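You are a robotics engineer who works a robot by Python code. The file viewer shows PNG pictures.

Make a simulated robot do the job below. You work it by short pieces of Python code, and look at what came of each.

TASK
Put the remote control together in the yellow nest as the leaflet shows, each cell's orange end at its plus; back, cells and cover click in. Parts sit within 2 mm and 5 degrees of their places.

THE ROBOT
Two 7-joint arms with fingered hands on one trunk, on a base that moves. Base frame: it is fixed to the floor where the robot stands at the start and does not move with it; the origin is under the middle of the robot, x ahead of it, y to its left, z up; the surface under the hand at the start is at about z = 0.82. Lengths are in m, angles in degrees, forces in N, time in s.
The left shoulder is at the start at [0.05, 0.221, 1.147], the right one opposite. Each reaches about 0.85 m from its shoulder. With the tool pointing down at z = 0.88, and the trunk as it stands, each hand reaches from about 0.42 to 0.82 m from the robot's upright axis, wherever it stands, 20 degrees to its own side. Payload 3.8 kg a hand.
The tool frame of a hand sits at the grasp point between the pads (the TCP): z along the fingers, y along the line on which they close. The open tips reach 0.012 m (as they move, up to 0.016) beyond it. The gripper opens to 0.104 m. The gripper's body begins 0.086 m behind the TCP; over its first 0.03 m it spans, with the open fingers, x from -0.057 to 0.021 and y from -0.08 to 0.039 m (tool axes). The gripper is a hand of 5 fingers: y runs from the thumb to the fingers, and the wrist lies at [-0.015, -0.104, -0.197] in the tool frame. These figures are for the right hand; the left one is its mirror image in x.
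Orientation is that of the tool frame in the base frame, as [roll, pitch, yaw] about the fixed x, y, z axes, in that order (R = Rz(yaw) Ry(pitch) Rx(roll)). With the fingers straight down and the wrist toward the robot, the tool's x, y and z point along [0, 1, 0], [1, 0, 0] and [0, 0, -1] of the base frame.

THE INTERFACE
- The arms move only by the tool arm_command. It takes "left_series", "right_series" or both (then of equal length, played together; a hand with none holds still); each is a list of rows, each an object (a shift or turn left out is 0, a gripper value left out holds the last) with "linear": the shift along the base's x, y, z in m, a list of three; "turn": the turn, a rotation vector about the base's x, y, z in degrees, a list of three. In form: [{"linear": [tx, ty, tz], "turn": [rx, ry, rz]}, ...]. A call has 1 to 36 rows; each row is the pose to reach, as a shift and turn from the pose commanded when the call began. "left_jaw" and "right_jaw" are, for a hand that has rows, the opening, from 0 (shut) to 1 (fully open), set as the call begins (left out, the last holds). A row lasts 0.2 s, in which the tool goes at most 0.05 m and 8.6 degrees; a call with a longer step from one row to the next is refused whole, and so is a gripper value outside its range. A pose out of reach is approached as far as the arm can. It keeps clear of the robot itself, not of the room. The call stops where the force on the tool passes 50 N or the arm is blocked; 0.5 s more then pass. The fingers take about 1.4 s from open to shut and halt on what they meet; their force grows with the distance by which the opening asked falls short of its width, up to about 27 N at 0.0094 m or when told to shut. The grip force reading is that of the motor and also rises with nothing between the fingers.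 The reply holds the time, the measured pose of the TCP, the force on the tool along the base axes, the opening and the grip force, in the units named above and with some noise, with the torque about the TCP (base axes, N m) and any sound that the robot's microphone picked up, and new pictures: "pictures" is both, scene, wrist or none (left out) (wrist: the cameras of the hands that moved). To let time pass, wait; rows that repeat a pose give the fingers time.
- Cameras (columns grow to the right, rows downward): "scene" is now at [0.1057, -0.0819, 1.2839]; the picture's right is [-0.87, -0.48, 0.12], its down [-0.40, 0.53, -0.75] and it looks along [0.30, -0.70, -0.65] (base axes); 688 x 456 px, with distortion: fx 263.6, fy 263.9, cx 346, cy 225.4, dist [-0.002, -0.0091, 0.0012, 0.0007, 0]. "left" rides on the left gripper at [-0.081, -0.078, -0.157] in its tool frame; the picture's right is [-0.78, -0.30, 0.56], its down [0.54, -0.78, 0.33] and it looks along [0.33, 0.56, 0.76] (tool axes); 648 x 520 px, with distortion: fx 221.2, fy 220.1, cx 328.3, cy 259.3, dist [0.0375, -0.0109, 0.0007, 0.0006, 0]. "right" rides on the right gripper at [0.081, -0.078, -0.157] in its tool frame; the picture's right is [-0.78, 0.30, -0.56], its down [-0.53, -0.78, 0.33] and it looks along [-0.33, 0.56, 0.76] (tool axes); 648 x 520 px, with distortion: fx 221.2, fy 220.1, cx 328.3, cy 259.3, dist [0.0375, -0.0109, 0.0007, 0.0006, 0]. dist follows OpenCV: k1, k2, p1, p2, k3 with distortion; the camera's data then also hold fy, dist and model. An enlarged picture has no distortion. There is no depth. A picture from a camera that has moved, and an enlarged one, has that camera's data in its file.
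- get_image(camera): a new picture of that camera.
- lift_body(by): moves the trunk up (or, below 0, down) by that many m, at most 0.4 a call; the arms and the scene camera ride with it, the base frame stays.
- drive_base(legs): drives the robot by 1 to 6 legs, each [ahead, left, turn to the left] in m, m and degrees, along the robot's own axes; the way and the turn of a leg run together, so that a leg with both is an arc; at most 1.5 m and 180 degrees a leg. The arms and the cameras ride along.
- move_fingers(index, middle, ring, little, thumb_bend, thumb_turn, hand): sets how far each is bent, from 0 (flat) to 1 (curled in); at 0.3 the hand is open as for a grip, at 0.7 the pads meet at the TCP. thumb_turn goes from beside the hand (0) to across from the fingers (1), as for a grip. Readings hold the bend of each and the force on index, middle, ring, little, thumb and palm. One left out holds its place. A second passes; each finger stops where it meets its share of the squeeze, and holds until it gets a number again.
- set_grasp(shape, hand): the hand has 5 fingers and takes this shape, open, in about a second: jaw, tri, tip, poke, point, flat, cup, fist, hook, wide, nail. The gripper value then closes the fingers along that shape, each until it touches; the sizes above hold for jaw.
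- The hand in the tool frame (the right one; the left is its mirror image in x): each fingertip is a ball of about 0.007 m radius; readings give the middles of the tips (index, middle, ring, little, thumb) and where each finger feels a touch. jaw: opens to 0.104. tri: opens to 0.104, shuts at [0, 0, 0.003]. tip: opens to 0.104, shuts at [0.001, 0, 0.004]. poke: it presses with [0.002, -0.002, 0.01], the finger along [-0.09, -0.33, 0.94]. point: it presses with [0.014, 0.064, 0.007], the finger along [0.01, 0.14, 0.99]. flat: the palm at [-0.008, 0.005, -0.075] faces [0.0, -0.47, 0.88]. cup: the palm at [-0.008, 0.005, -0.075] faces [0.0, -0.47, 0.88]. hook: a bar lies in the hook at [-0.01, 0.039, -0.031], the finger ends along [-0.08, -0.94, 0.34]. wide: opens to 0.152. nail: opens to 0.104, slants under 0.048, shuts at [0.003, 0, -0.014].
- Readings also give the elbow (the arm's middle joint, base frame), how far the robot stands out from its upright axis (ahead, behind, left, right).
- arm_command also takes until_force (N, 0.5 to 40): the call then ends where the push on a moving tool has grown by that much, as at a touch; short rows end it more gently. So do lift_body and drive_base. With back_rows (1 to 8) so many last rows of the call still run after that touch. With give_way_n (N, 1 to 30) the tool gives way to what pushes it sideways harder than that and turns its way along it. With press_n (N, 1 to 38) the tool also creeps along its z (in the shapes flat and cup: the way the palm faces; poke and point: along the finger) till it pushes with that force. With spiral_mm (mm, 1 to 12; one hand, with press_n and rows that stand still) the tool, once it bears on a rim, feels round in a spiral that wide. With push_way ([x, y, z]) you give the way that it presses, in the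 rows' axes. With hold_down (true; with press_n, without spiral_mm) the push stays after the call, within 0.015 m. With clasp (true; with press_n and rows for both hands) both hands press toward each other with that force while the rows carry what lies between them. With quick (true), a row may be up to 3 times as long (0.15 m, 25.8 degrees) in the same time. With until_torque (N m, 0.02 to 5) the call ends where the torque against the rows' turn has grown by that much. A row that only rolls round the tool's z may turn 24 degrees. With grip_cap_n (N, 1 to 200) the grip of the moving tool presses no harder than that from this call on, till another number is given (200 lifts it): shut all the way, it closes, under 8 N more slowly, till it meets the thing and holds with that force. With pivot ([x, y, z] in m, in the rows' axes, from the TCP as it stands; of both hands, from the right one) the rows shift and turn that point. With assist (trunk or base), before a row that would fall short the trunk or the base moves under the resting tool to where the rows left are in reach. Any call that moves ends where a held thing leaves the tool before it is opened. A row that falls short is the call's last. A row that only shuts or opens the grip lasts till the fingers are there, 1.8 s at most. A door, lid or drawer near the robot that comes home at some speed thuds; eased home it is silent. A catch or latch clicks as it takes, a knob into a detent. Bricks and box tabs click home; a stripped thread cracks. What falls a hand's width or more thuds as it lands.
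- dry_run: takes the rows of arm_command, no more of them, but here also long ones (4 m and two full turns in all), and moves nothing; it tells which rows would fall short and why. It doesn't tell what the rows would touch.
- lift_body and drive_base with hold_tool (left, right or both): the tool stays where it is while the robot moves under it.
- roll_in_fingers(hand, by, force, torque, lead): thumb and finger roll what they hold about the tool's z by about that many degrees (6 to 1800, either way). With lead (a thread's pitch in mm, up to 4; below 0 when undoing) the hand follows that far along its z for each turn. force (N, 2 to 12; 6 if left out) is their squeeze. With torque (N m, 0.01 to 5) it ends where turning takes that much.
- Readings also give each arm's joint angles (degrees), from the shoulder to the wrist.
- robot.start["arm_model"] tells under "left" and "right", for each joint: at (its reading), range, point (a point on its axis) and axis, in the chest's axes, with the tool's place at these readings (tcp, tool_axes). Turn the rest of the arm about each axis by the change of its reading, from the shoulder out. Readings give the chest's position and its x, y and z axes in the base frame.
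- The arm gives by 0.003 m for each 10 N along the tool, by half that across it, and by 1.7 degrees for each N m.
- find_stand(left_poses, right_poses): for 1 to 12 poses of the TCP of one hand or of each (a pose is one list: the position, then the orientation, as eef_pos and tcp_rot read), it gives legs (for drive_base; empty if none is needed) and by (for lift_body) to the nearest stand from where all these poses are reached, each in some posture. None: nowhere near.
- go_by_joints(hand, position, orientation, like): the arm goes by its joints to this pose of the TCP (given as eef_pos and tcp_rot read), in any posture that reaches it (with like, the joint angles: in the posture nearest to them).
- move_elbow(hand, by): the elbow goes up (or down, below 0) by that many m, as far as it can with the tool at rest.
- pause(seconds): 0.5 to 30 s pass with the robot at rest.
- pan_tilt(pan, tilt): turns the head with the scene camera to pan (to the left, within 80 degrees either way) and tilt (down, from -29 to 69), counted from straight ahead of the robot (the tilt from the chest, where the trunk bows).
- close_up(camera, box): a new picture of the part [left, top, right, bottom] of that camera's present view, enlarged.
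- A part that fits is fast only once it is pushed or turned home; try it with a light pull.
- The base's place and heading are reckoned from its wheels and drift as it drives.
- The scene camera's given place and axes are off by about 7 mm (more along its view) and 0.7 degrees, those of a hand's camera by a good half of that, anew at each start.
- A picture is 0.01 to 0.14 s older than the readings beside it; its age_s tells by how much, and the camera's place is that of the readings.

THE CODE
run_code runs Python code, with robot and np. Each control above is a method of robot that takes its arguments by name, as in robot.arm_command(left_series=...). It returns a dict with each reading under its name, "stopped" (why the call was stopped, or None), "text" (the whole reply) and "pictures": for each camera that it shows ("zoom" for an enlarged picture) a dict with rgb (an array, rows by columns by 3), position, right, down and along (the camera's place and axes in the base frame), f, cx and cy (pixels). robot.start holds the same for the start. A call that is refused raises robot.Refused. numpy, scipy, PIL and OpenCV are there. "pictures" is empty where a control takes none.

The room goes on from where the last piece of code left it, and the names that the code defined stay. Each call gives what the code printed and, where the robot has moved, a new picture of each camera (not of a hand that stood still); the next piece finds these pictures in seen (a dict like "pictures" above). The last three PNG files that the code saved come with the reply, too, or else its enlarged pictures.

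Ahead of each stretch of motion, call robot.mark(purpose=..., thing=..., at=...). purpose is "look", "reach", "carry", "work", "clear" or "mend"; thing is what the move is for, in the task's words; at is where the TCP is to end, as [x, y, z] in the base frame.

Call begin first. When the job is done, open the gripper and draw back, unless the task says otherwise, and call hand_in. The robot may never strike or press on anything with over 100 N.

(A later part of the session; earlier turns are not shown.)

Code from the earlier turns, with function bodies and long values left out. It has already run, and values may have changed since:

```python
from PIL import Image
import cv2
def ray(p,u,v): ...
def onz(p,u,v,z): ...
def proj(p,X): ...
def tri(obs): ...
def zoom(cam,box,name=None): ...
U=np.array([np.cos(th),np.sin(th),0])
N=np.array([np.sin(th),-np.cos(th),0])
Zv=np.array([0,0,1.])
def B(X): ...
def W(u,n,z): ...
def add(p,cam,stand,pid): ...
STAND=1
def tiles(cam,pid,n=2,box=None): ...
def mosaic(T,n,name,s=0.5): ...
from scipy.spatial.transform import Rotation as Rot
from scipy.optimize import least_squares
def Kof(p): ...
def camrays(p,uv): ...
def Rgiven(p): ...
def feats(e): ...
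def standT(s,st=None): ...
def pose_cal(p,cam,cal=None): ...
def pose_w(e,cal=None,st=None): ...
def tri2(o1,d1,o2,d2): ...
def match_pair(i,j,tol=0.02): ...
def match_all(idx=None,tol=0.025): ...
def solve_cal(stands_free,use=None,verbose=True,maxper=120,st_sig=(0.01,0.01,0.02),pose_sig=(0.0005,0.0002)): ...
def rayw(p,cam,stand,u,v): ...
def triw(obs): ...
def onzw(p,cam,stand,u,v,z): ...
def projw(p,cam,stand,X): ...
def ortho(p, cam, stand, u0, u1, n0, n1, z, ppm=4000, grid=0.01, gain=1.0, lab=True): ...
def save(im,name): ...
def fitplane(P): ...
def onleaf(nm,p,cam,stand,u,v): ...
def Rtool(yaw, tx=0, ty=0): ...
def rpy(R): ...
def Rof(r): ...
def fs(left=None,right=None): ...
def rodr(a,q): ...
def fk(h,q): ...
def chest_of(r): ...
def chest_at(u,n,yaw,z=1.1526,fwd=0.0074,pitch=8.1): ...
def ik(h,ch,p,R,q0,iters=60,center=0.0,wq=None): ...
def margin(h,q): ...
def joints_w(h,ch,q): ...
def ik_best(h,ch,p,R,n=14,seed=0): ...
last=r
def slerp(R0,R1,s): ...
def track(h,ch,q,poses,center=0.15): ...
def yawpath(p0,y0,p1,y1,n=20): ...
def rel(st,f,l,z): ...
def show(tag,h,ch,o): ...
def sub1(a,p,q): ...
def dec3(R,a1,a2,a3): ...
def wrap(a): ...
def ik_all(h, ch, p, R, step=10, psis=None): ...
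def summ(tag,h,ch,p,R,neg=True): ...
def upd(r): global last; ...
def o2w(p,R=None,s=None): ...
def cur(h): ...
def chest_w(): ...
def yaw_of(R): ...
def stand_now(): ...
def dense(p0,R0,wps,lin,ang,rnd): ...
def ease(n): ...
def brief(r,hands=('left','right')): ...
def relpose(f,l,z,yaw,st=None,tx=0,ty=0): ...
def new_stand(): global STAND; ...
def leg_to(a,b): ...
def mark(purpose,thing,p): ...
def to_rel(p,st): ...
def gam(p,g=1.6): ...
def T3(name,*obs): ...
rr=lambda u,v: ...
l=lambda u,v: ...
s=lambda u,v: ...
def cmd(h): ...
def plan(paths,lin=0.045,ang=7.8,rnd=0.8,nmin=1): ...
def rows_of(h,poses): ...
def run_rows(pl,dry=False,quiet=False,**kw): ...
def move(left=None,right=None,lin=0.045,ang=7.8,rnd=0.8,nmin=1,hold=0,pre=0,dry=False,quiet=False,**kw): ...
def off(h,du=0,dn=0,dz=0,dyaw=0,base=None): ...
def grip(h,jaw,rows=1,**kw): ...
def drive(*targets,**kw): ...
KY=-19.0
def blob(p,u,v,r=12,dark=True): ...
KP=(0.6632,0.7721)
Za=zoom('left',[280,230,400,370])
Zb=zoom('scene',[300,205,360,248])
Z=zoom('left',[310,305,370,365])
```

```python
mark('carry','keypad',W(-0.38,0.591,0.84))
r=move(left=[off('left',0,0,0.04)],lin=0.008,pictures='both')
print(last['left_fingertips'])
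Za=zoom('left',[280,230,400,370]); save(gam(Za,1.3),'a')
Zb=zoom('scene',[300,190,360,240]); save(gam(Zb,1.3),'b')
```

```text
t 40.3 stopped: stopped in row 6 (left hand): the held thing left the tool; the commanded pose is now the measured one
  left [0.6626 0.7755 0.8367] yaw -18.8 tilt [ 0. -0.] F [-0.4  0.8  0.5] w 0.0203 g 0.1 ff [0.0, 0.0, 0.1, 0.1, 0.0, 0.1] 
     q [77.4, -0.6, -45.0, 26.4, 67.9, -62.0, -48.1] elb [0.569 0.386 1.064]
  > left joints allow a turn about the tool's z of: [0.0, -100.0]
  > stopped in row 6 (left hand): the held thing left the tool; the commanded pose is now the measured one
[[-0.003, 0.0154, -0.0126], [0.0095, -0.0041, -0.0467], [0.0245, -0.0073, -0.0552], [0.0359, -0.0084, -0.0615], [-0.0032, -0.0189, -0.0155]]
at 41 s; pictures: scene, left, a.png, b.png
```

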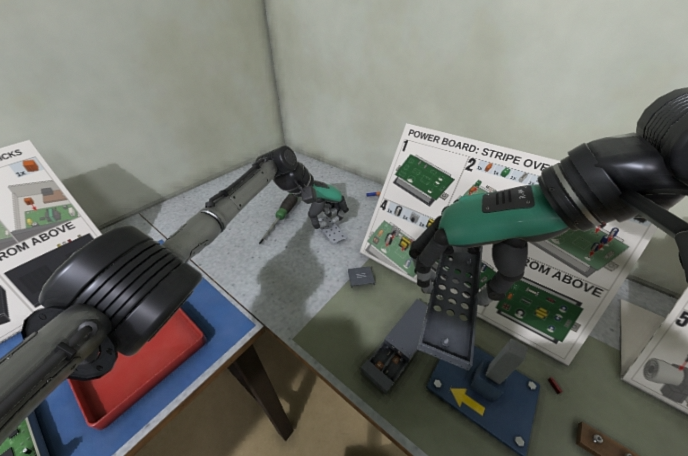

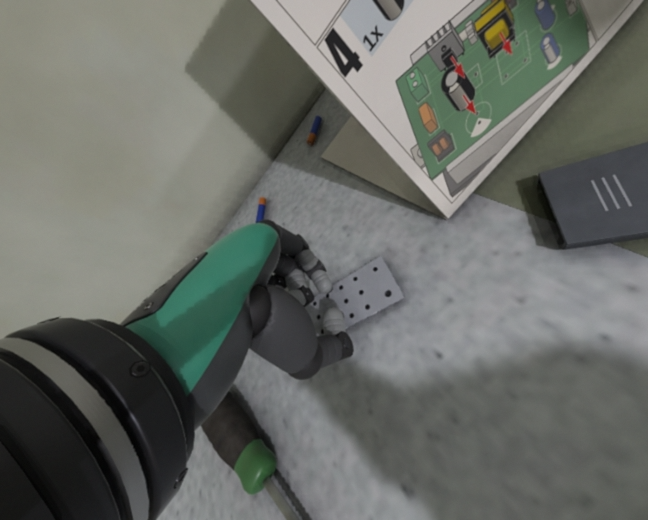

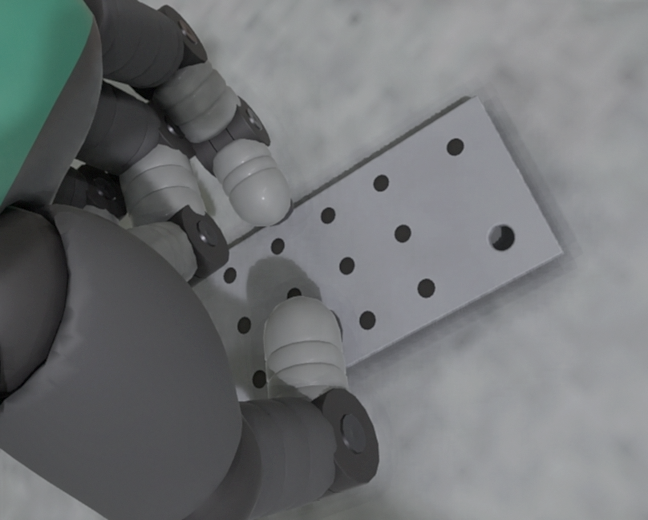

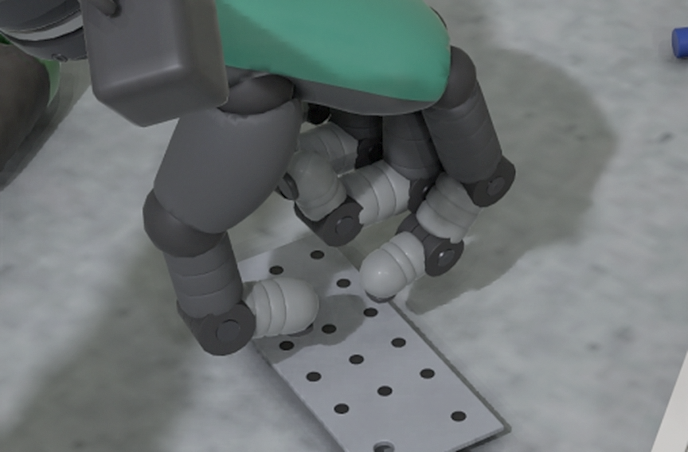

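```python
mark('mend','keypad',W(*KP,0.832))
r=move(left=[off('left',0,0,0.014)],quiet=True)
r=upd(robot.set_grasp(shape='tri',hand='left')); print(last['left_fingertips'])
Za=zoom('left',[280,220,420,380]); save(gam(Za,1.3),'a')
def dots(p,thr=0.55,amin=40,amax=900):
    g=cv2.GaussianBlur(cv2.cvtColor(p['rgb'],cv2.COLOR_RGB2GRAY),(0,0),1).astype(float); bg=cv2.medianBlur(g.astype(np.uint8),51).astype(float)
    n,lab,st,c=cv2.connectedComponentsWithStats((g<thr*bg).astype(np.uint8)); out=[]
    for k in range(1,n):
        w,h,a=st[k,2:5]
        if amin<a<amax and 0.55<w/h<1.8 and a>0.65*w*h: out.append(c[k])
    return np.array(out)
KDOTS=np.array([(22.4-16*i,y) for i in range(5) for y in (-14,0,14)]+[(42.4,12)])/1000  # x toward the window end, y left of it
def fit2d(model,pts,init):
    # pts in (u,n); pose=(u,n,yaw of x axis)
    def tf(x):
        a=np.radians(x[2]); ex=np.array([np.sin(a),np.cos(a)]); ey=np.array([np.cos(a),-np.sin(a)]); return x[:2]+model[:,:1]*ex+model[:,1:]*ey
    x=np.array(init,float)
    for gate in (0.006,0.003,0.0015):
        M=tf(x); D=np.linalg.norm(pts[:,None]-M[None],axis=2); j=D.argmin(1); ok=D.min(1)<gate
        o=least_squares(lambda x:(tf(x)[j[ok]]-pts[ok]).ravel(),x); x=o.x
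    return x,ok.sum(),np.sqrt((o.fun**2).mean())*1000
d=dots(Za); P=np.array([B(onzw(Za,'left',STAND,*q,0.8247))[:2] for q in d]); print(fit2d(KDOTS,P,(*KP,-109)))
```

```text
[[-0.0079, 0.056, 0.0025], [0.0091, 0.0552, 0.0035], [0.0245, -0.0073, -0.0552], [0.0359, -0.0084, -0.0615], [-0.0009, -0.0572, 0.0014]]
(array([   0.6632,    0.777 , -109.3932]), np.int64(13), np.float64(0.15448480108469229))
at 42 s; pictures: scene, left, a.png
```

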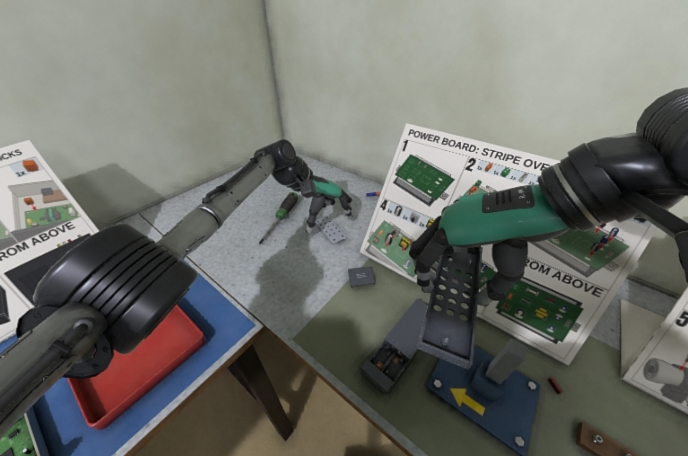

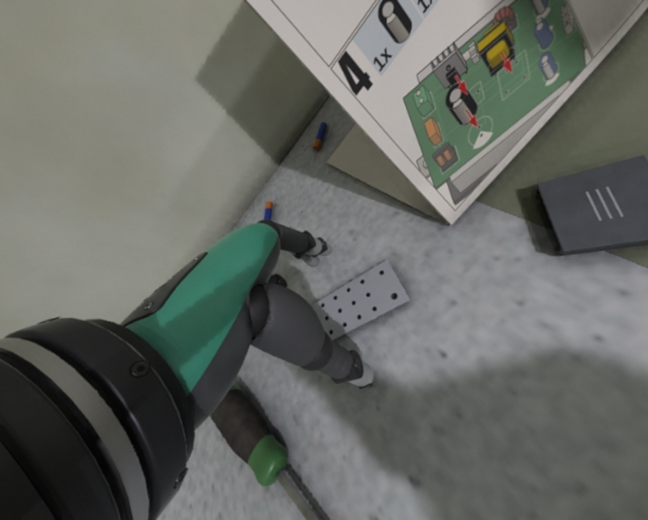

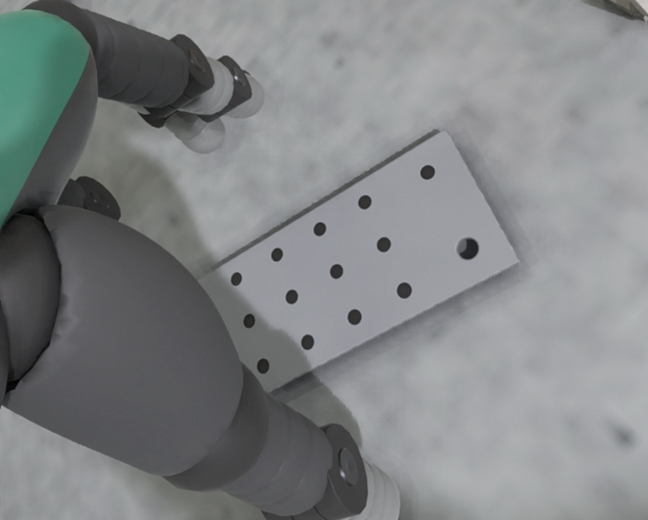

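```python
KP=(0.6632,0.777);KY=-19.4
print(B(cur('left')[0]),B(cmd('left')[0]))
r=move(left=[(W(KP[0],KP[1]-0.001,0.8375),Rtool(KY))],lin=0.006,left_jaw=0.49,hold=1)
print(last['left_fingertips'])
r=move(left=[off('left',0,0,-0.009)],lin=0.002,until_force=2.5,pictures='both')
print(last['left_fingertips'])
Za=zoom('left',[280,230,400,370]); save(gam(Za,1.3),'a')
Zb=zoom('scene',[300,205,360,248]); save(gam(Zb,1.3),'b')
```

```text
[0.6637 0.7735 0.8489] [0.6626 0.7755 0.8507]
t 43.8 stopped: None
  left [0.6624 0.7749 0.8372] yaw -19.3 tilt [ 0.1 -0.1] F [ 0.3 -1.   0.7] w 0.05 g 0.0 ff [0.1, 0.1, 0.0, 0.1, 0.0, 0.0] 
     q [78.1, -1.4, -44.4, 24.4, 68.0, -62.1, -49.7] elb [0.565 0.39  1.067]
  > left joints allow a turn about the tool's z of: [0.0, -100.0]
[[-0.0088, 0.032, 0.0036], [0.0087, 0.0317, 0.0037], [0.0248, -0.0065, -0.056], [0.0362, -0.0083, -0.0628], [-0.0001, -0.0315, 0.0026]]
t 45.7 stopped: stopped in row 6 (left hand): the force on the tool changed by as much as was asked; the commanded pose now lies on the row's line, as far along as the tool got
  left [0.6625 0.7758 0.832 ] yaw -19.4 tilt [-0.  -0.1] F [-0.2  0.2  0.3] w 0.0517 g 0.1 ff [0.3, 0.7, 0.0, 0.0, 0.5, 0.0] 
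     q [78.1, -2.0, -44.1, 22.8, 68.1, -61.4, -50.7] elb [0.563 0.39  1.066]
  > left joints allow a turn about the tool's z of: [0.0, -100.0]
  > stopped in row 6 (left hand): the force on the tool changed by as much as was asked; the commanded pose now lies on the row's line, as far along as the tool got
[[-0.0093, 0.0328, 0.0039], [0.0087, 0.0317, 0.0037], [0.025, -0.0068, -0.055], [0.0359, -0.0078, -0.0608], [-0.0001, -0.0342, 0.0024]]
at 46 s; pictures: scene, left, a.png, b.png
```

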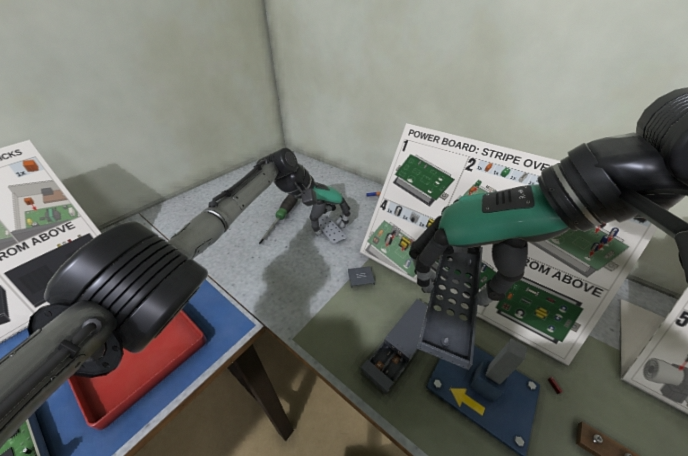

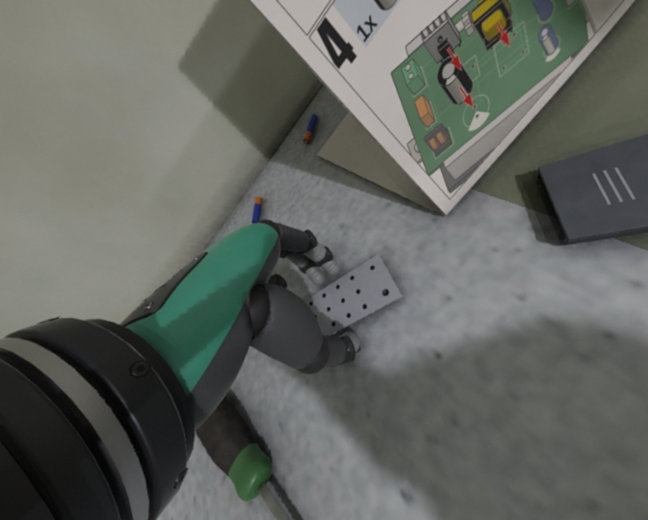

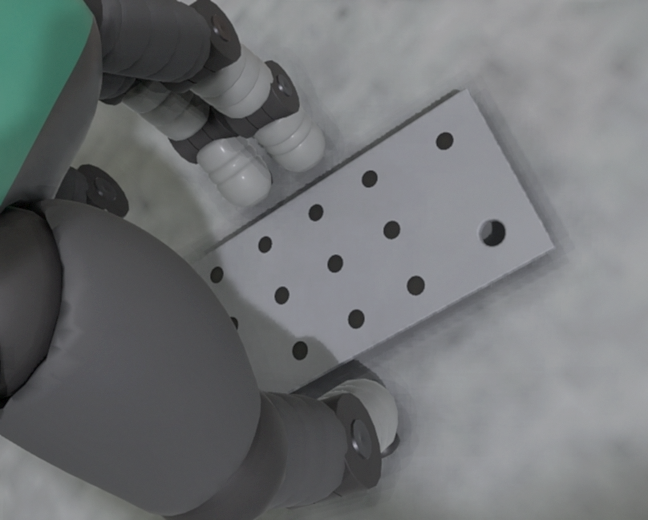

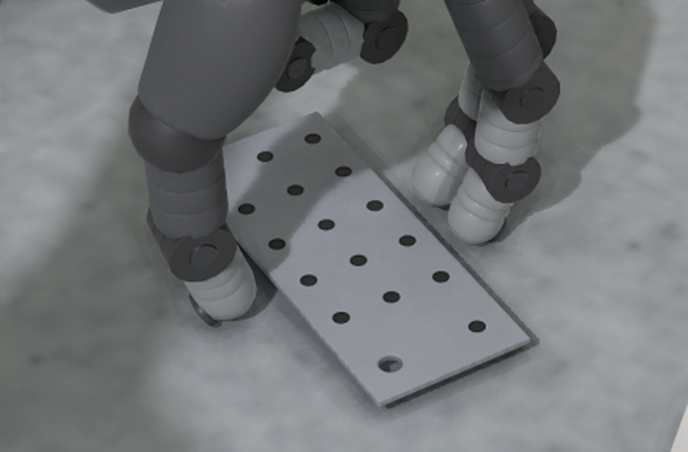

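```python
r=move(left=[off('left',0,0,-0.0005)],hold=5,left_jaw=0.0,grip_cap_n=4,pictures='both')
print(last['left_fingertips'])
Za=zoom('left',[280,230,400,370]); save(gam(Za,1.3),'a')
Zb=zoom('scene',[300,205,360,248]); save(gam(Zb,1.3),'b')
```

```text
t 47.3 stopped: None
  left [0.6627 0.7736 0.8311] yaw -19.3 tilt [ 0.1 -0.1] F [-0.1 -0.5  1.8] w 0.0384 g 3.8 ff [1.8, 2.0, 0.1, 0.0, 4.3, 0.1] 
     q [77.8, -1.7, -44.2, 23.6, 68.0, -61.6, -50.3] elb [0.565 0.387 1.069]
  > left joints allow a turn about the tool's z of: [0.0, -100.0]
[[-0.0091, 0.0255, 0.0039], [0.0081, 0.026, 0.0036], [0.0251, -0.0074, -0.0615], [0.036, -0.0078, -0.0657], [-0.0006, -0.0268, 0.0031]]
at 47 s; pictures: scene, left, a.png, b.png
```

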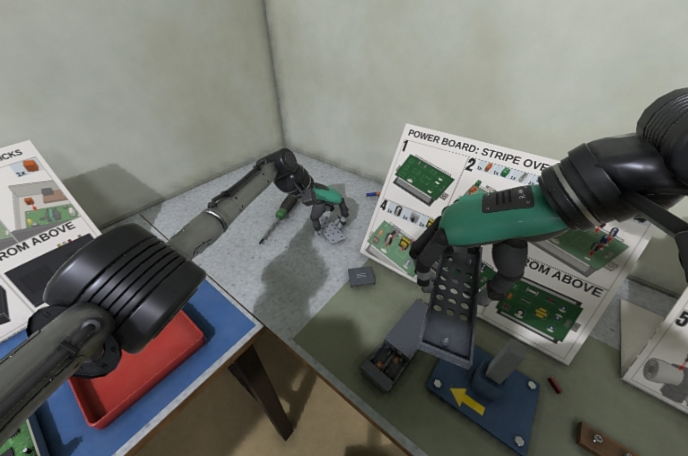

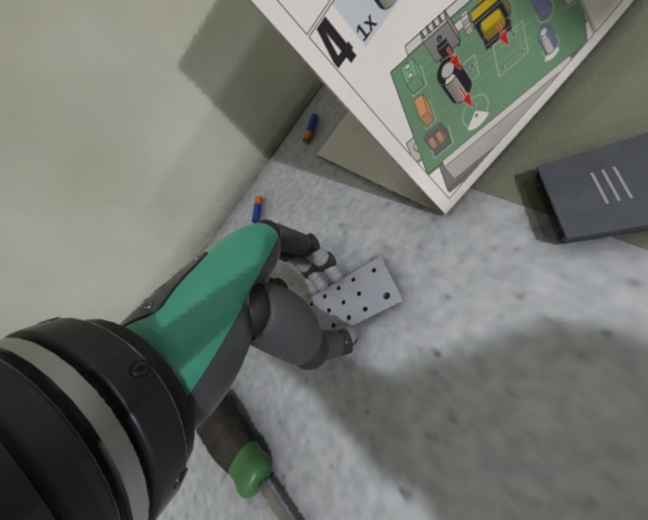

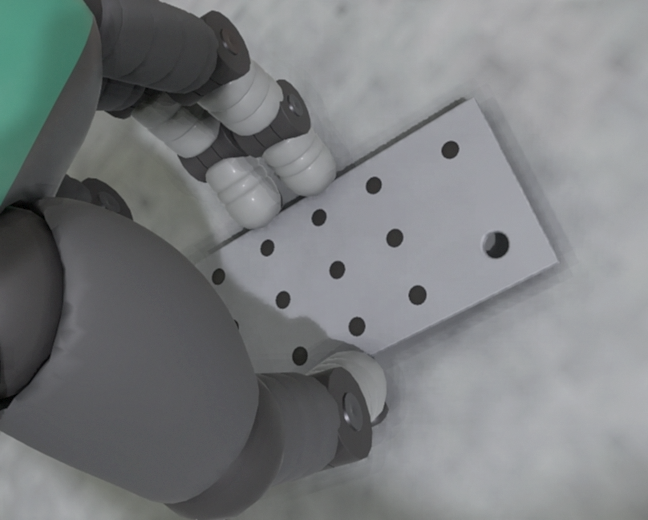

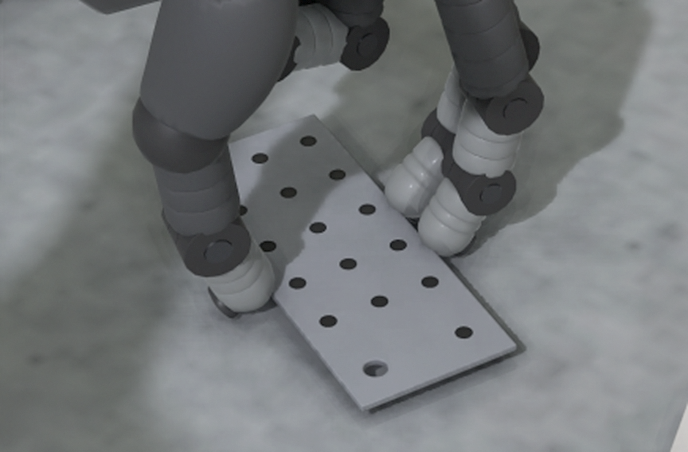

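```python
def toolcam(cam):
    # calibrated pose of a hand camera in its tool frame, from a picture taken now
    return TC[cam]
def pnp(p,cam,stand,model3,uv,R0,t0):
    def f(x): return (projw(p,cam,stand,model3@(Rot.from_rotvec(x[:3]).as_matrix()@R0).T+t0+x[3:])-uv).ravel()
    o=least_squares(f,np.zeros(6),x_scale=[1,1,1,.05,.05,.05]); x=o.x
    return t0+x[3:],Rot.from_rotvec(x[:3]).as_matrix()@R0,np.sqrt((o.fun**2).mean())
def Ryaw(yaw):
    a=np.radians(yaw); x=np.cos(a)*N+np.sin(a)*U; return np.array([x,np.cross(Zv,x),Zv]).T
def desc(t,R):
    yaw=np.degrees(np.arctan2(R[:,0]@U,R[:,0]@N)); return '%s yaw %.2f pitch(x end up) %.1f roll(y side up) %.1f'%((B(t)*1000).round(1),yaw,np.degrees(np.arcsin(R[2,0])),np.degrees(np.arcsin(R[2,1])))
K3=np.c_[KDOTS,np.zeros(len(KDOTS))]
def pad_pose(p,cam,t0,R0,**kw):
    d=dots(p,**kw); t,R=t0,R0
    for gate in (30,8):
        uv=projw(p,cam,STAND,K3@R.T+t); D=np.linalg.norm(d[:,None]-uv[None],axis=2); ok=D.min(1)<gate
        t,R,e=pnp(p,cam,STAND,K3[D.argmin(1)[ok]],d[ok],R,t)
    return t,R,e,ok.sum()
def in_tool(h,t,R): p,Q=cur(h); return Q.T@(t-p),Q.T@R
def from_tool(h,t,R,base=None): p,Q=base or cur(h); return p+Q@t,Q@R
t,R,e,n=pad_pose(Za,'left',W(0.6625,0.7745,0.8247),Ryaw(-109.4)); print(desc(t,R),e,n); KT=in_tool('left',t,R); print(KT[0]*1000)
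mark('carry','keypad',W(-0.38,0.591,0.84))
r=move(left=[off('left',0,0,0.02)],lin=0.006,pictures='both')
print(last['left_fingertips'])
Za=zoom('left',[280,230,400,370]); save(gam(Za,1.3),'a')
Zb=zoom('scene',[300,200,360,243]); save(gam(Zb,1.3),'b')
t,R,e,n=pad_pose(Za,'left',*from_tool('left',*KT)); print(desc(t,R),e,n); print(in_tool('left',t,R)[0]*1000)
```

```text
[662.  774.1 825.7] yaw -110.94 pitch(x end up) 0.0 roll(y side up) 0.2 0.06592102833930331 11
[-0.467   0.7389  5.371 ]
t 48.5 stopped: stopped in row 4 (left hand): the held thing left the tool; the commanded pose is now the measured one
  left [0.6635 0.7749 0.8382] yaw -19.3 tilt [ 0.1 -0.1] F [0.  0.  0.2] w 0.0235 g 0.0 ff [0.0, 0.0, 0.0, 0.0, 0.0, 0.0] 
     q [78.3, -1.6, -43.9, 23.8, 67.7, -62.2, -49.9] elb [0.565 0.388 1.069]
  > left joints allow a turn about the tool's z of: [0.0, -100.0]
  > stopped in row 4 (left hand): the held thing left the tool; the commanded pose is now the measured one
[[-0.0089, 0.0198, 0.0044], [0.0082, 0.0183, 0.0038], [0.0254, -0.0088, -0.0554], [0.0364, -0.0088, -0.0629], [-0.0001, -0.0199, 0.0036]]
[663.9 774.5 826.7] yaw -109.85 pitch(x end up) 0.0 roll(y side up) 0.4 0.1353305488441992 11
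[ 0.311  -0.4598 11.5041]
at 49 s; pictures: scene, left, a.png, b.png
```

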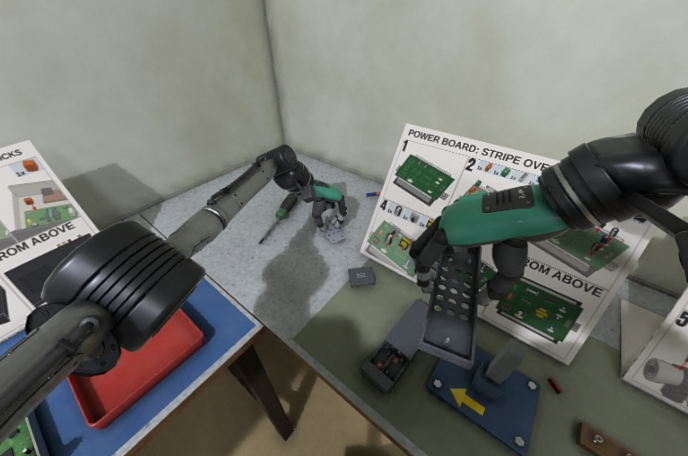

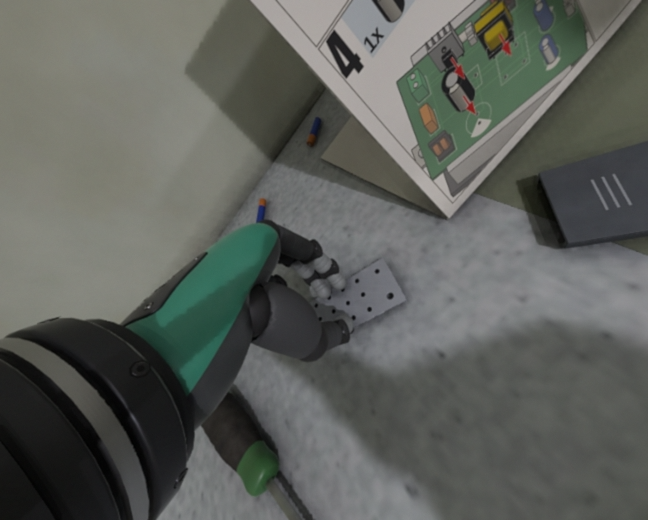

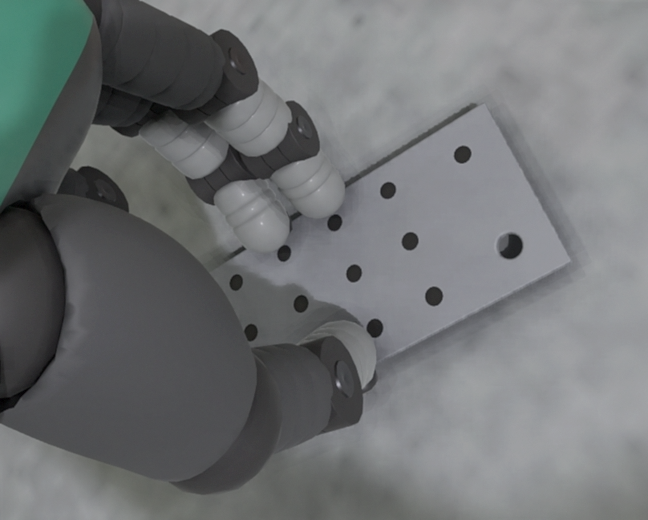

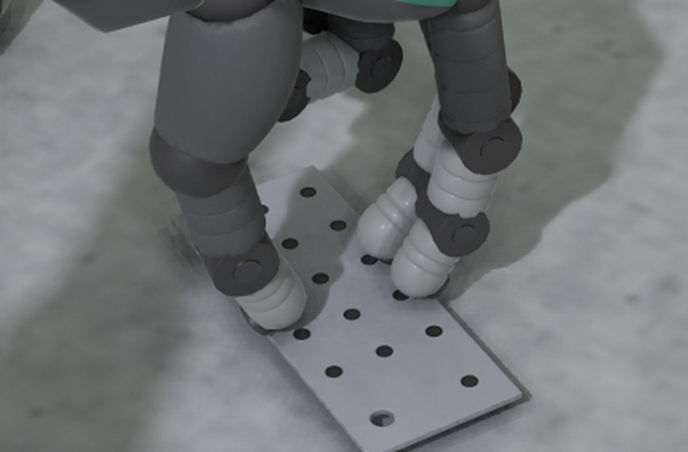

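```python
Zg=zoom('right',[190,190,420,410]); save(gam(Zg),'a')
for q in [(299,204),(285,235),(320,257),(354,278),(396,265)]: print(np.round(blob(Zg,*q,16,dark=False),1))
old=np.array(Image.open('/workdir/runs/start0/a.png')); 
import glob; print(sorted(glob.glob('/workdir/runs/start0/*'))[-8:])
Z=zoom('scene',[400,240,530,325]); save(gam(Z,1.6),'b')
Z=zoom('scene',[305,208,345,238]); save(gam(Z,1.4),'c')
```

```text
[299.  204.2]
[283.8 235.7]
[319.6 257.2]
[353.6 277.8]
[396.  265.8]
['/workdir/runs/start0/b.png', '/workdir/runs/start0/c.png', '/workdir/runs/start0/now.json', '/workdir/runs/start0/pics', '/workdir/runs/start0/printed.txt', '/workdir/runs/start0/s2.png', '/workdir/runs/start0/s3.png', '/workdir/runs/start0/z2.png']
at 49 s; pictures: a.png, b.png, c.png
```

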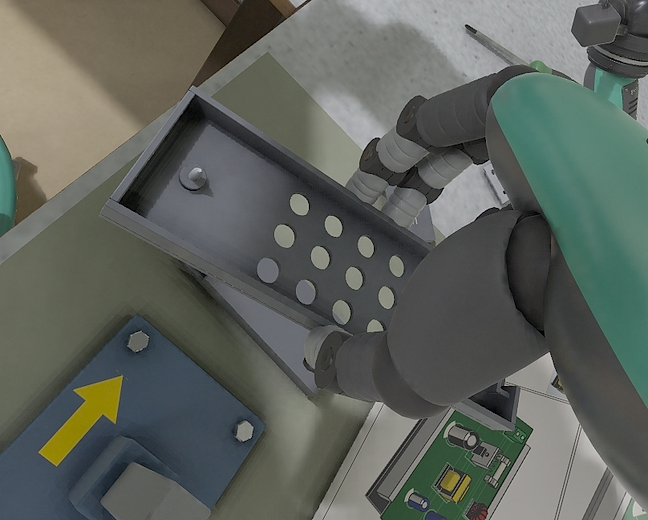

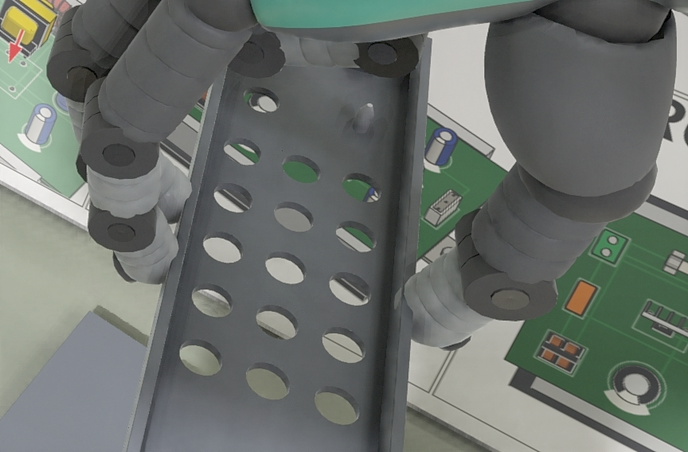

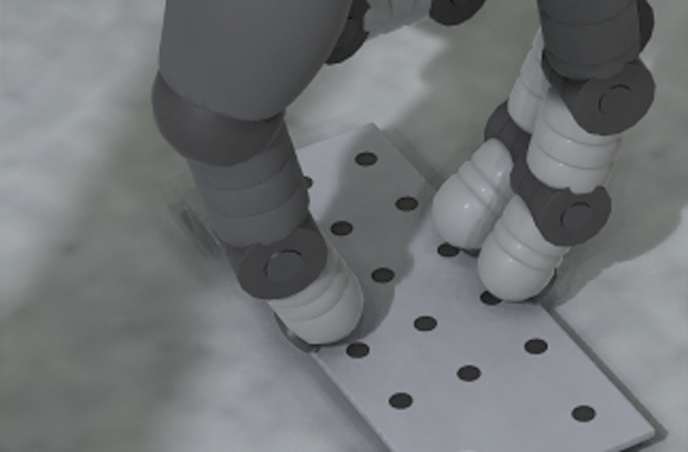

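```python
mark('mend','keypad',W(*KP,0.817))
r=move(left=[off('left',0,0,0.005)],quiet=True)
r=upd(robot.set_grasp(shape='nail',hand='left'))
Za=zoom('left',[280,230,400,370])
t,R,e,n=pad_pose(Za,'left',W(0.6639,0.7745,0.8267),Ryaw(-109.85)); print(desc(t,R),e,n,in_tool('left',t,R)[0]*1000)
b=B(t); c=B(cur('left')[0]); print(c)
r=move(left=[off('left',b[0]-c[0],b[1]-c[1],0.826-c[2],-0.4)],lin=0.005,pre=2,left_jaw=0.45,grip_cap_n=200,pictures='both')
print(last['left_fingertips'])
Za=zoom('left',[280,230,400,370]); save(gam(Za,1.3),'a')
t,R,e,n=pad_pose(Za,'left',t,R); print(desc(t,R),e,n,in_tool('left',t,R)[0]*1000)
Zb=zoom('scene',[300,205,360,248]); save(gam(Zb,1.3),'b')
```

```text
[662.6 775.5 826.1] yaw -109.87 pitch(x end up) -0.0 roll(y side up) 0.4 0.22353260580047687 13 [-0.7297 -0.4533 17.2376]
[0.6632 0.7762 0.8433]
t 52.9 stopped: None
  left [0.6639 0.7753 0.826 ] yaw -19.8 tilt [ 0.1 -0.1] F [-0.2 -0.3  0.6] w 0.0472 g 0.0 ff [0.0, 0.1, 0.0, 0.0, 0.0, 0.0] 
     q [79.0, -3.5, -43.0, 18.7, 68.3, -60.7, -53.7] elb [0.558 0.397 1.074]
  > left joints allow a turn about the tool's z of: [0.0, -100.0]
[[-0.0004, 0.0295, -0.0146], [0.0092, -0.0023, -0.0469], [0.0253, -0.0069, -0.0556], [0.0356, -0.0076, -0.0621], [0.0003, -0.031, -0.0143]]
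[662.5 774.1 825.9] yaw -109.79 pitch(x end up) 0.1 roll(y side up) 0.2 0.0665740168973355 12 [-1.7356 -0.6849  0.1253]
at 53 s; pictures: scene, left, a.png, b.png
```

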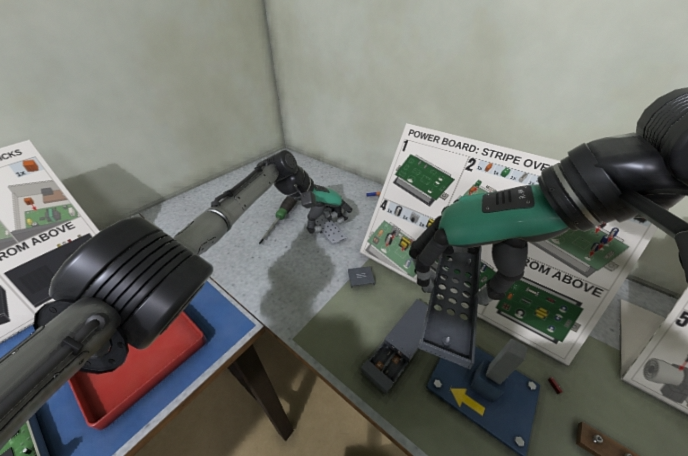

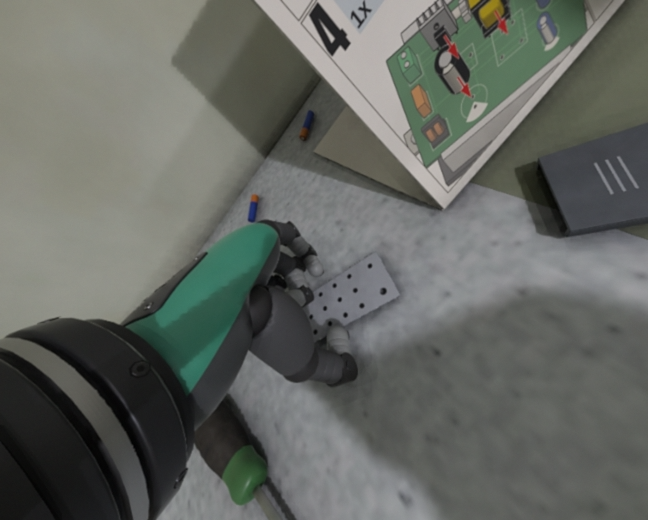

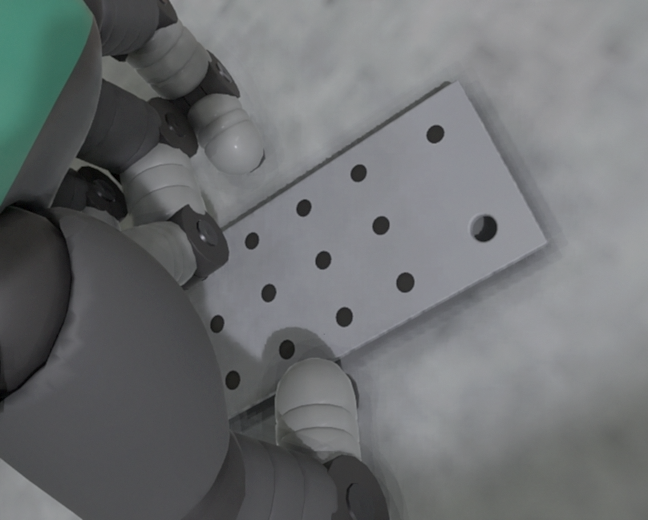

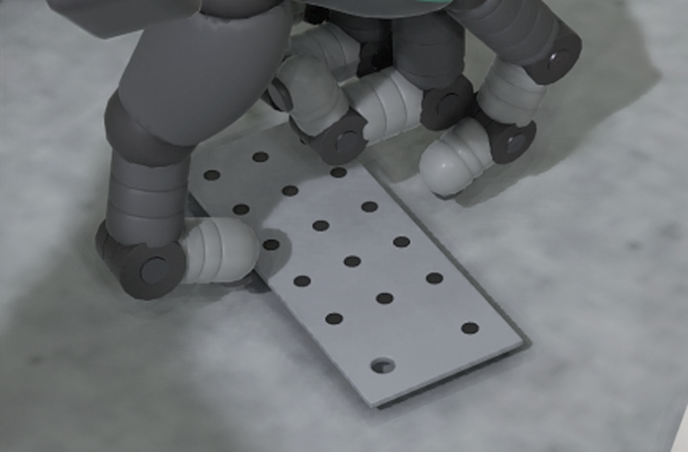

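```python
tips=lambda h,ks=(0,4):[cur(h)[0]+cur(h)[1]@np.array(last[h+'_fingertips'][k]) for k in ks]
print(projw(Za,'left',2,tips('left')),projw(Zb,'scene',2,tips('left')))
T3('index',(Za,'left',2,233,146),(Zb,'scene',2,443,171)); T3('thumb',(Za,'left',2,316,397),(Zb,'scene',2,227,250)); print(B(np.array(tips('left')))*1000)
r=move(left=[off('left',-0.0005,-0.0005,-0.014)],lin=0.002,until_force=3,pictures='both')
print('\n'.join(l for l in r['text'].split('\n') if l.startswith('left')))
Za=zoom('left',[280,230,400,370]); save(gam(Za,1.3),'a')
t,R,e,n=pad_pose(Za,'left',t,R); print(desc(t,R),e,n,in_tool('left',t,R)[0]*1000)
Zb=zoom('scene',[300,205,360,248]); save(gam(Zb,1.3),'b')
```

```text
[[222.8602 151.0025]
 [300.357  401.9668]] [[437.5431 158.8812]
 [219.0692 241.3136]]
index [651.5 803.  838.2] [0.4, 0.4]
thumb [671.3 744.9 840.3] [0.4, 0.4]
[[653.6039 803.0023 840.5492]
 [674.7336 746.3073 840.3535]]
t 55.4 stopped: stopped in row 9 (left hand): the force on the tool changed by as much as was asked; the commanded pose now lies on the row's line, as far along as the tool got
  left [0.6617 0.773  0.8137] yaw -19.8 tilt [ 0.1 -0.1] F [ 0.  -0.4  1.3] w 0.0468 g 0.1 ff [0.3, 0.0, 0.0, 0.1, 0.9, 0.0] 
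     q [82.0, -5.2, -58.5, 11.3, 85.8, -57.0, -57.6] elb [0.548 0.402 1.083]
  > left joints allow a turn about the tool's z of: [0.0, 0.0]
  > stopped in row 9 (left hand): the force on the tool changed by as much as was asked; the commanded pose now lies on the row's line, as far along as the tool got
left_eef_pos: [0.8938, -0.4878, 0.8137]
left_tcp_rot: [-179.9, 0.1, 1.1]
left_wrist_force: [-0.1, 0.4, 1.3]
left_ft_torque: [0.02, -0.02, -0.04]
left_gripper_width: 0.0468
left_grasp_force: 0.1
left_shape: nail
left_bend: [0.61, 0.93, 0.95, 0.96, 0.39, 1.0]
left_finger forces: [0.3, 0.0, 0.0, 0.1, 0.9, 0.0]
left_fingertips: [[-0.0004, 0.0295, -0.0146], [0.0092, -0.0023, -0.0469], [0.0253, -0.0069, -0.0556], [0.0356, -0.0076, -0.0621], [-0.0015, -0.0313, -0.0147]]
left_touch: [-, -, -, -, [0.002, -0.0257, -0.0059]]
left_joint angles: [82.0, -5.2, -58.5, 11.3, 85.8, -57.0, -57.6]
left_elbow: [0.6558, -0.182, 1.0834]
left joints allow a turn about the tool's z of: [0.0, 0.0]
[664.  775.7 825.6] yaw -109.81 pitch(x end up) 0.1 roll(y side up) 0.1 0.03623156928680031 9 [  3.0655   1.7498 -11.9103]
at 55 s; pictures: scene, left, a.png, b.png
```

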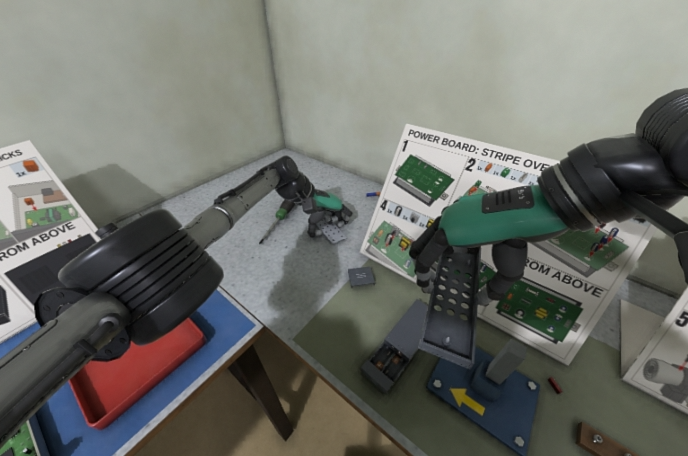

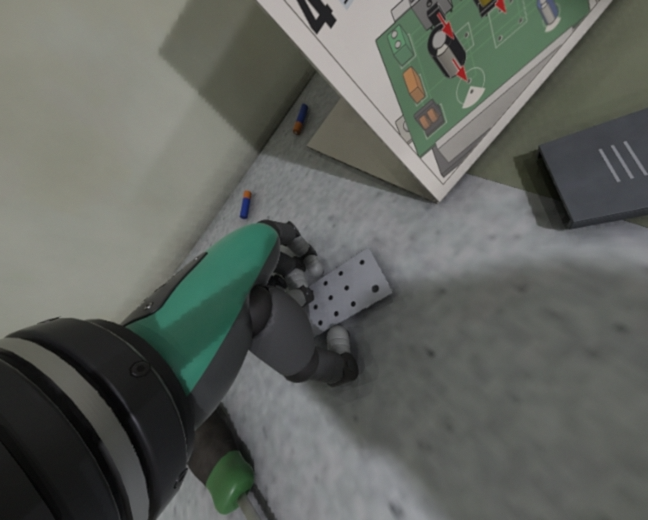

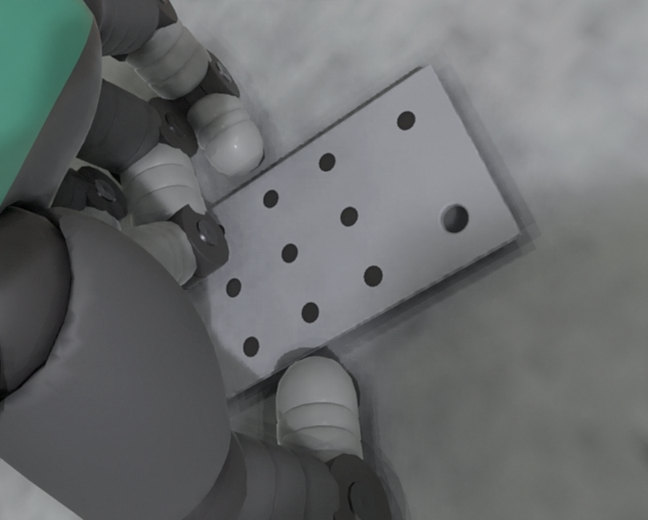

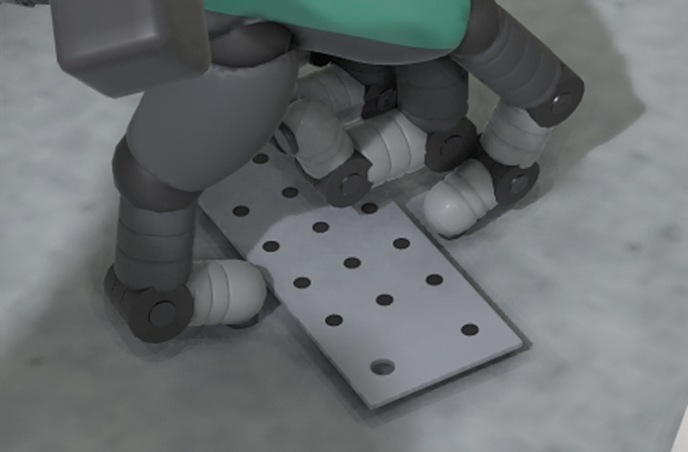

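```python
def touch(h): print(h,'tips',last[h+'_fingertips'],[l for l in last['text'].split('\n') if l.startswith(h+'_touch')])
r=grip('left',0.0,rows=6,grip_cap_n=2.5,pictures='both'); touch('left')
Za=zoom('left',[280,230,400,370]); save(gam(Za,1.3),'a')
t,R,e,n=pad_pose(Za,'left',t,R); print(desc(t,R),e,n,in_tool('left',t,R)[0]*1000); KT=in_tool('left',t,R)
Zb=zoom('scene',[300,205,360,248]); save(gam(Zb,1.3),'b')
```

```text
t 57.0 stopped: None
  left [0.6616 0.7732 0.8137] yaw -19.8 tilt [ 0.1 -0.1] F [0.1 0.4 0.9] w 0.038 g 2.5 ff [2.0, 0.0, 0.0, 0.0, 1.8, 0.0] 
     q [82.0, -5.2, -58.5, 11.3, 85.8, -57.0, -57.6] elb [0.548 0.402 1.083]
  > left joints allow a turn about the tool's z of: [0.0, 0.0]
left tips [[-0.0023, 0.0262, -0.0139], [0.0089, -0.0035, -0.0522], [0.0249, -0.0055, -0.0588], [0.036, -0.007, -0.066], [-0.0011, -0.0262, -0.0149]] ['left_touch: [[-0.0023, 0.0205, -0.0119], -, -, -, [-0.0011, -0.0211, -0.0113]]']
[663.9 775.9 825.5] yaw -109.91 pitch(x end up) 0.3 roll(y side up) 0.2 0.2760804449553176 10 [  3.1001   1.7901 -11.8443]
at 57 s; pictures: scene, left, a.png, b.png
```

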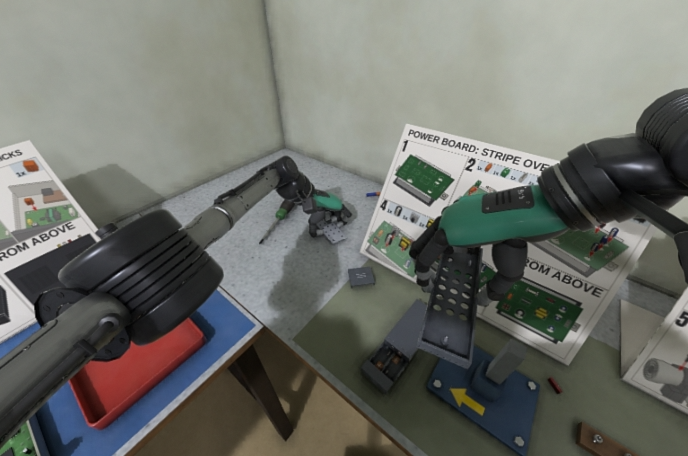

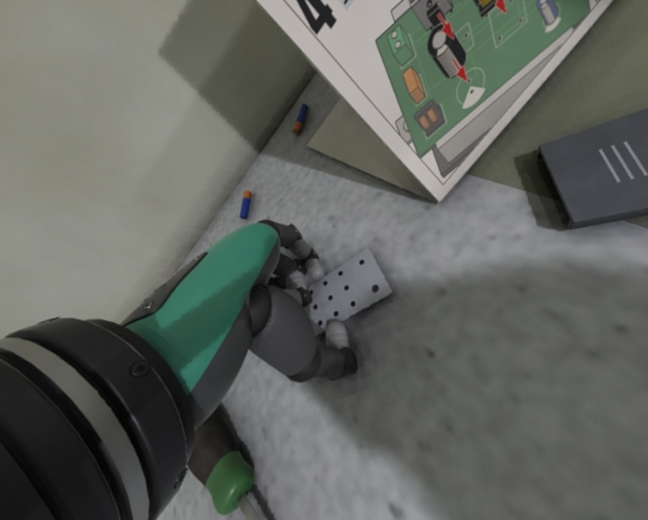

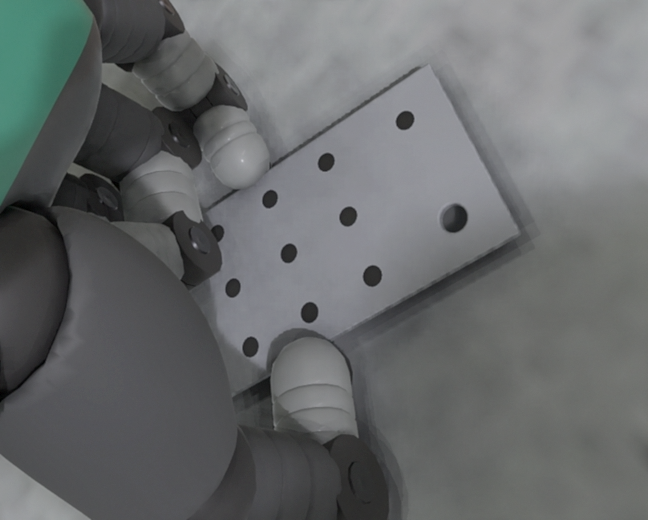

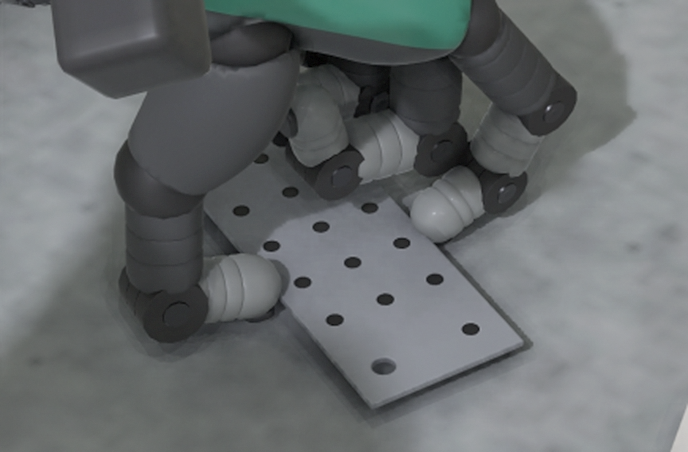

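```python
mark('carry','keypad',W(-0.38,0.591,0.84))
r=move(left=[off('left',0,0,0.015)],lin=0.005,pictures='both'); touch('left')
Za=zoom('left',[280,230,400,370]); save(gam(Za,1.3),'a')
Zb=zoom('scene',[300,200,360,243]); save(gam(Zb,1.3),'b')
t,R,e,n=pad_pose(Za,'left',*from_tool('left',*KT)); print(desc(t,R),e,n,in_tool('left',t,R)[0]*1000)
```

```text
t 59.2 stopped: None
  left [0.6626 0.7722 0.8296] yaw -19.8 tilt [ 0.1 -0.1] F [ 0.1  0.5 -0.3] w 0.0367 g 2.2 ff [2.6, 0.0, 0.0, 0.0, 2.6, 0.0] 
     q [81.2, -0.2, -61.9, 21.3, 86.3, -58.1, -51.5] elb [0.57  0.391 1.078]
  > left joints allow a turn about the tool's z of: [0.0, -100.0]
left tips [[-0.0009, 0.0257, -0.0137], [0.0089, -0.0035, -0.0522], [0.0249, -0.0055, -0.0588], [0.036, -0.007, -0.066], [-0.0019, -0.0256, -0.0146]] ['left_touch: [[0.0026, 0.0216, -0.0078], -, -, -, [0.0024, -0.0207, -0.0082]]']
[665.5 775.4 838.1] yaw -109.90 pitch(x end up) -5.4 roll(y side up) -1.2 0.09107060235771491 10 [ 3.8233  2.0356 -8.474 ]
at 59 s; pictures: scene, left, a.png, b.png
```

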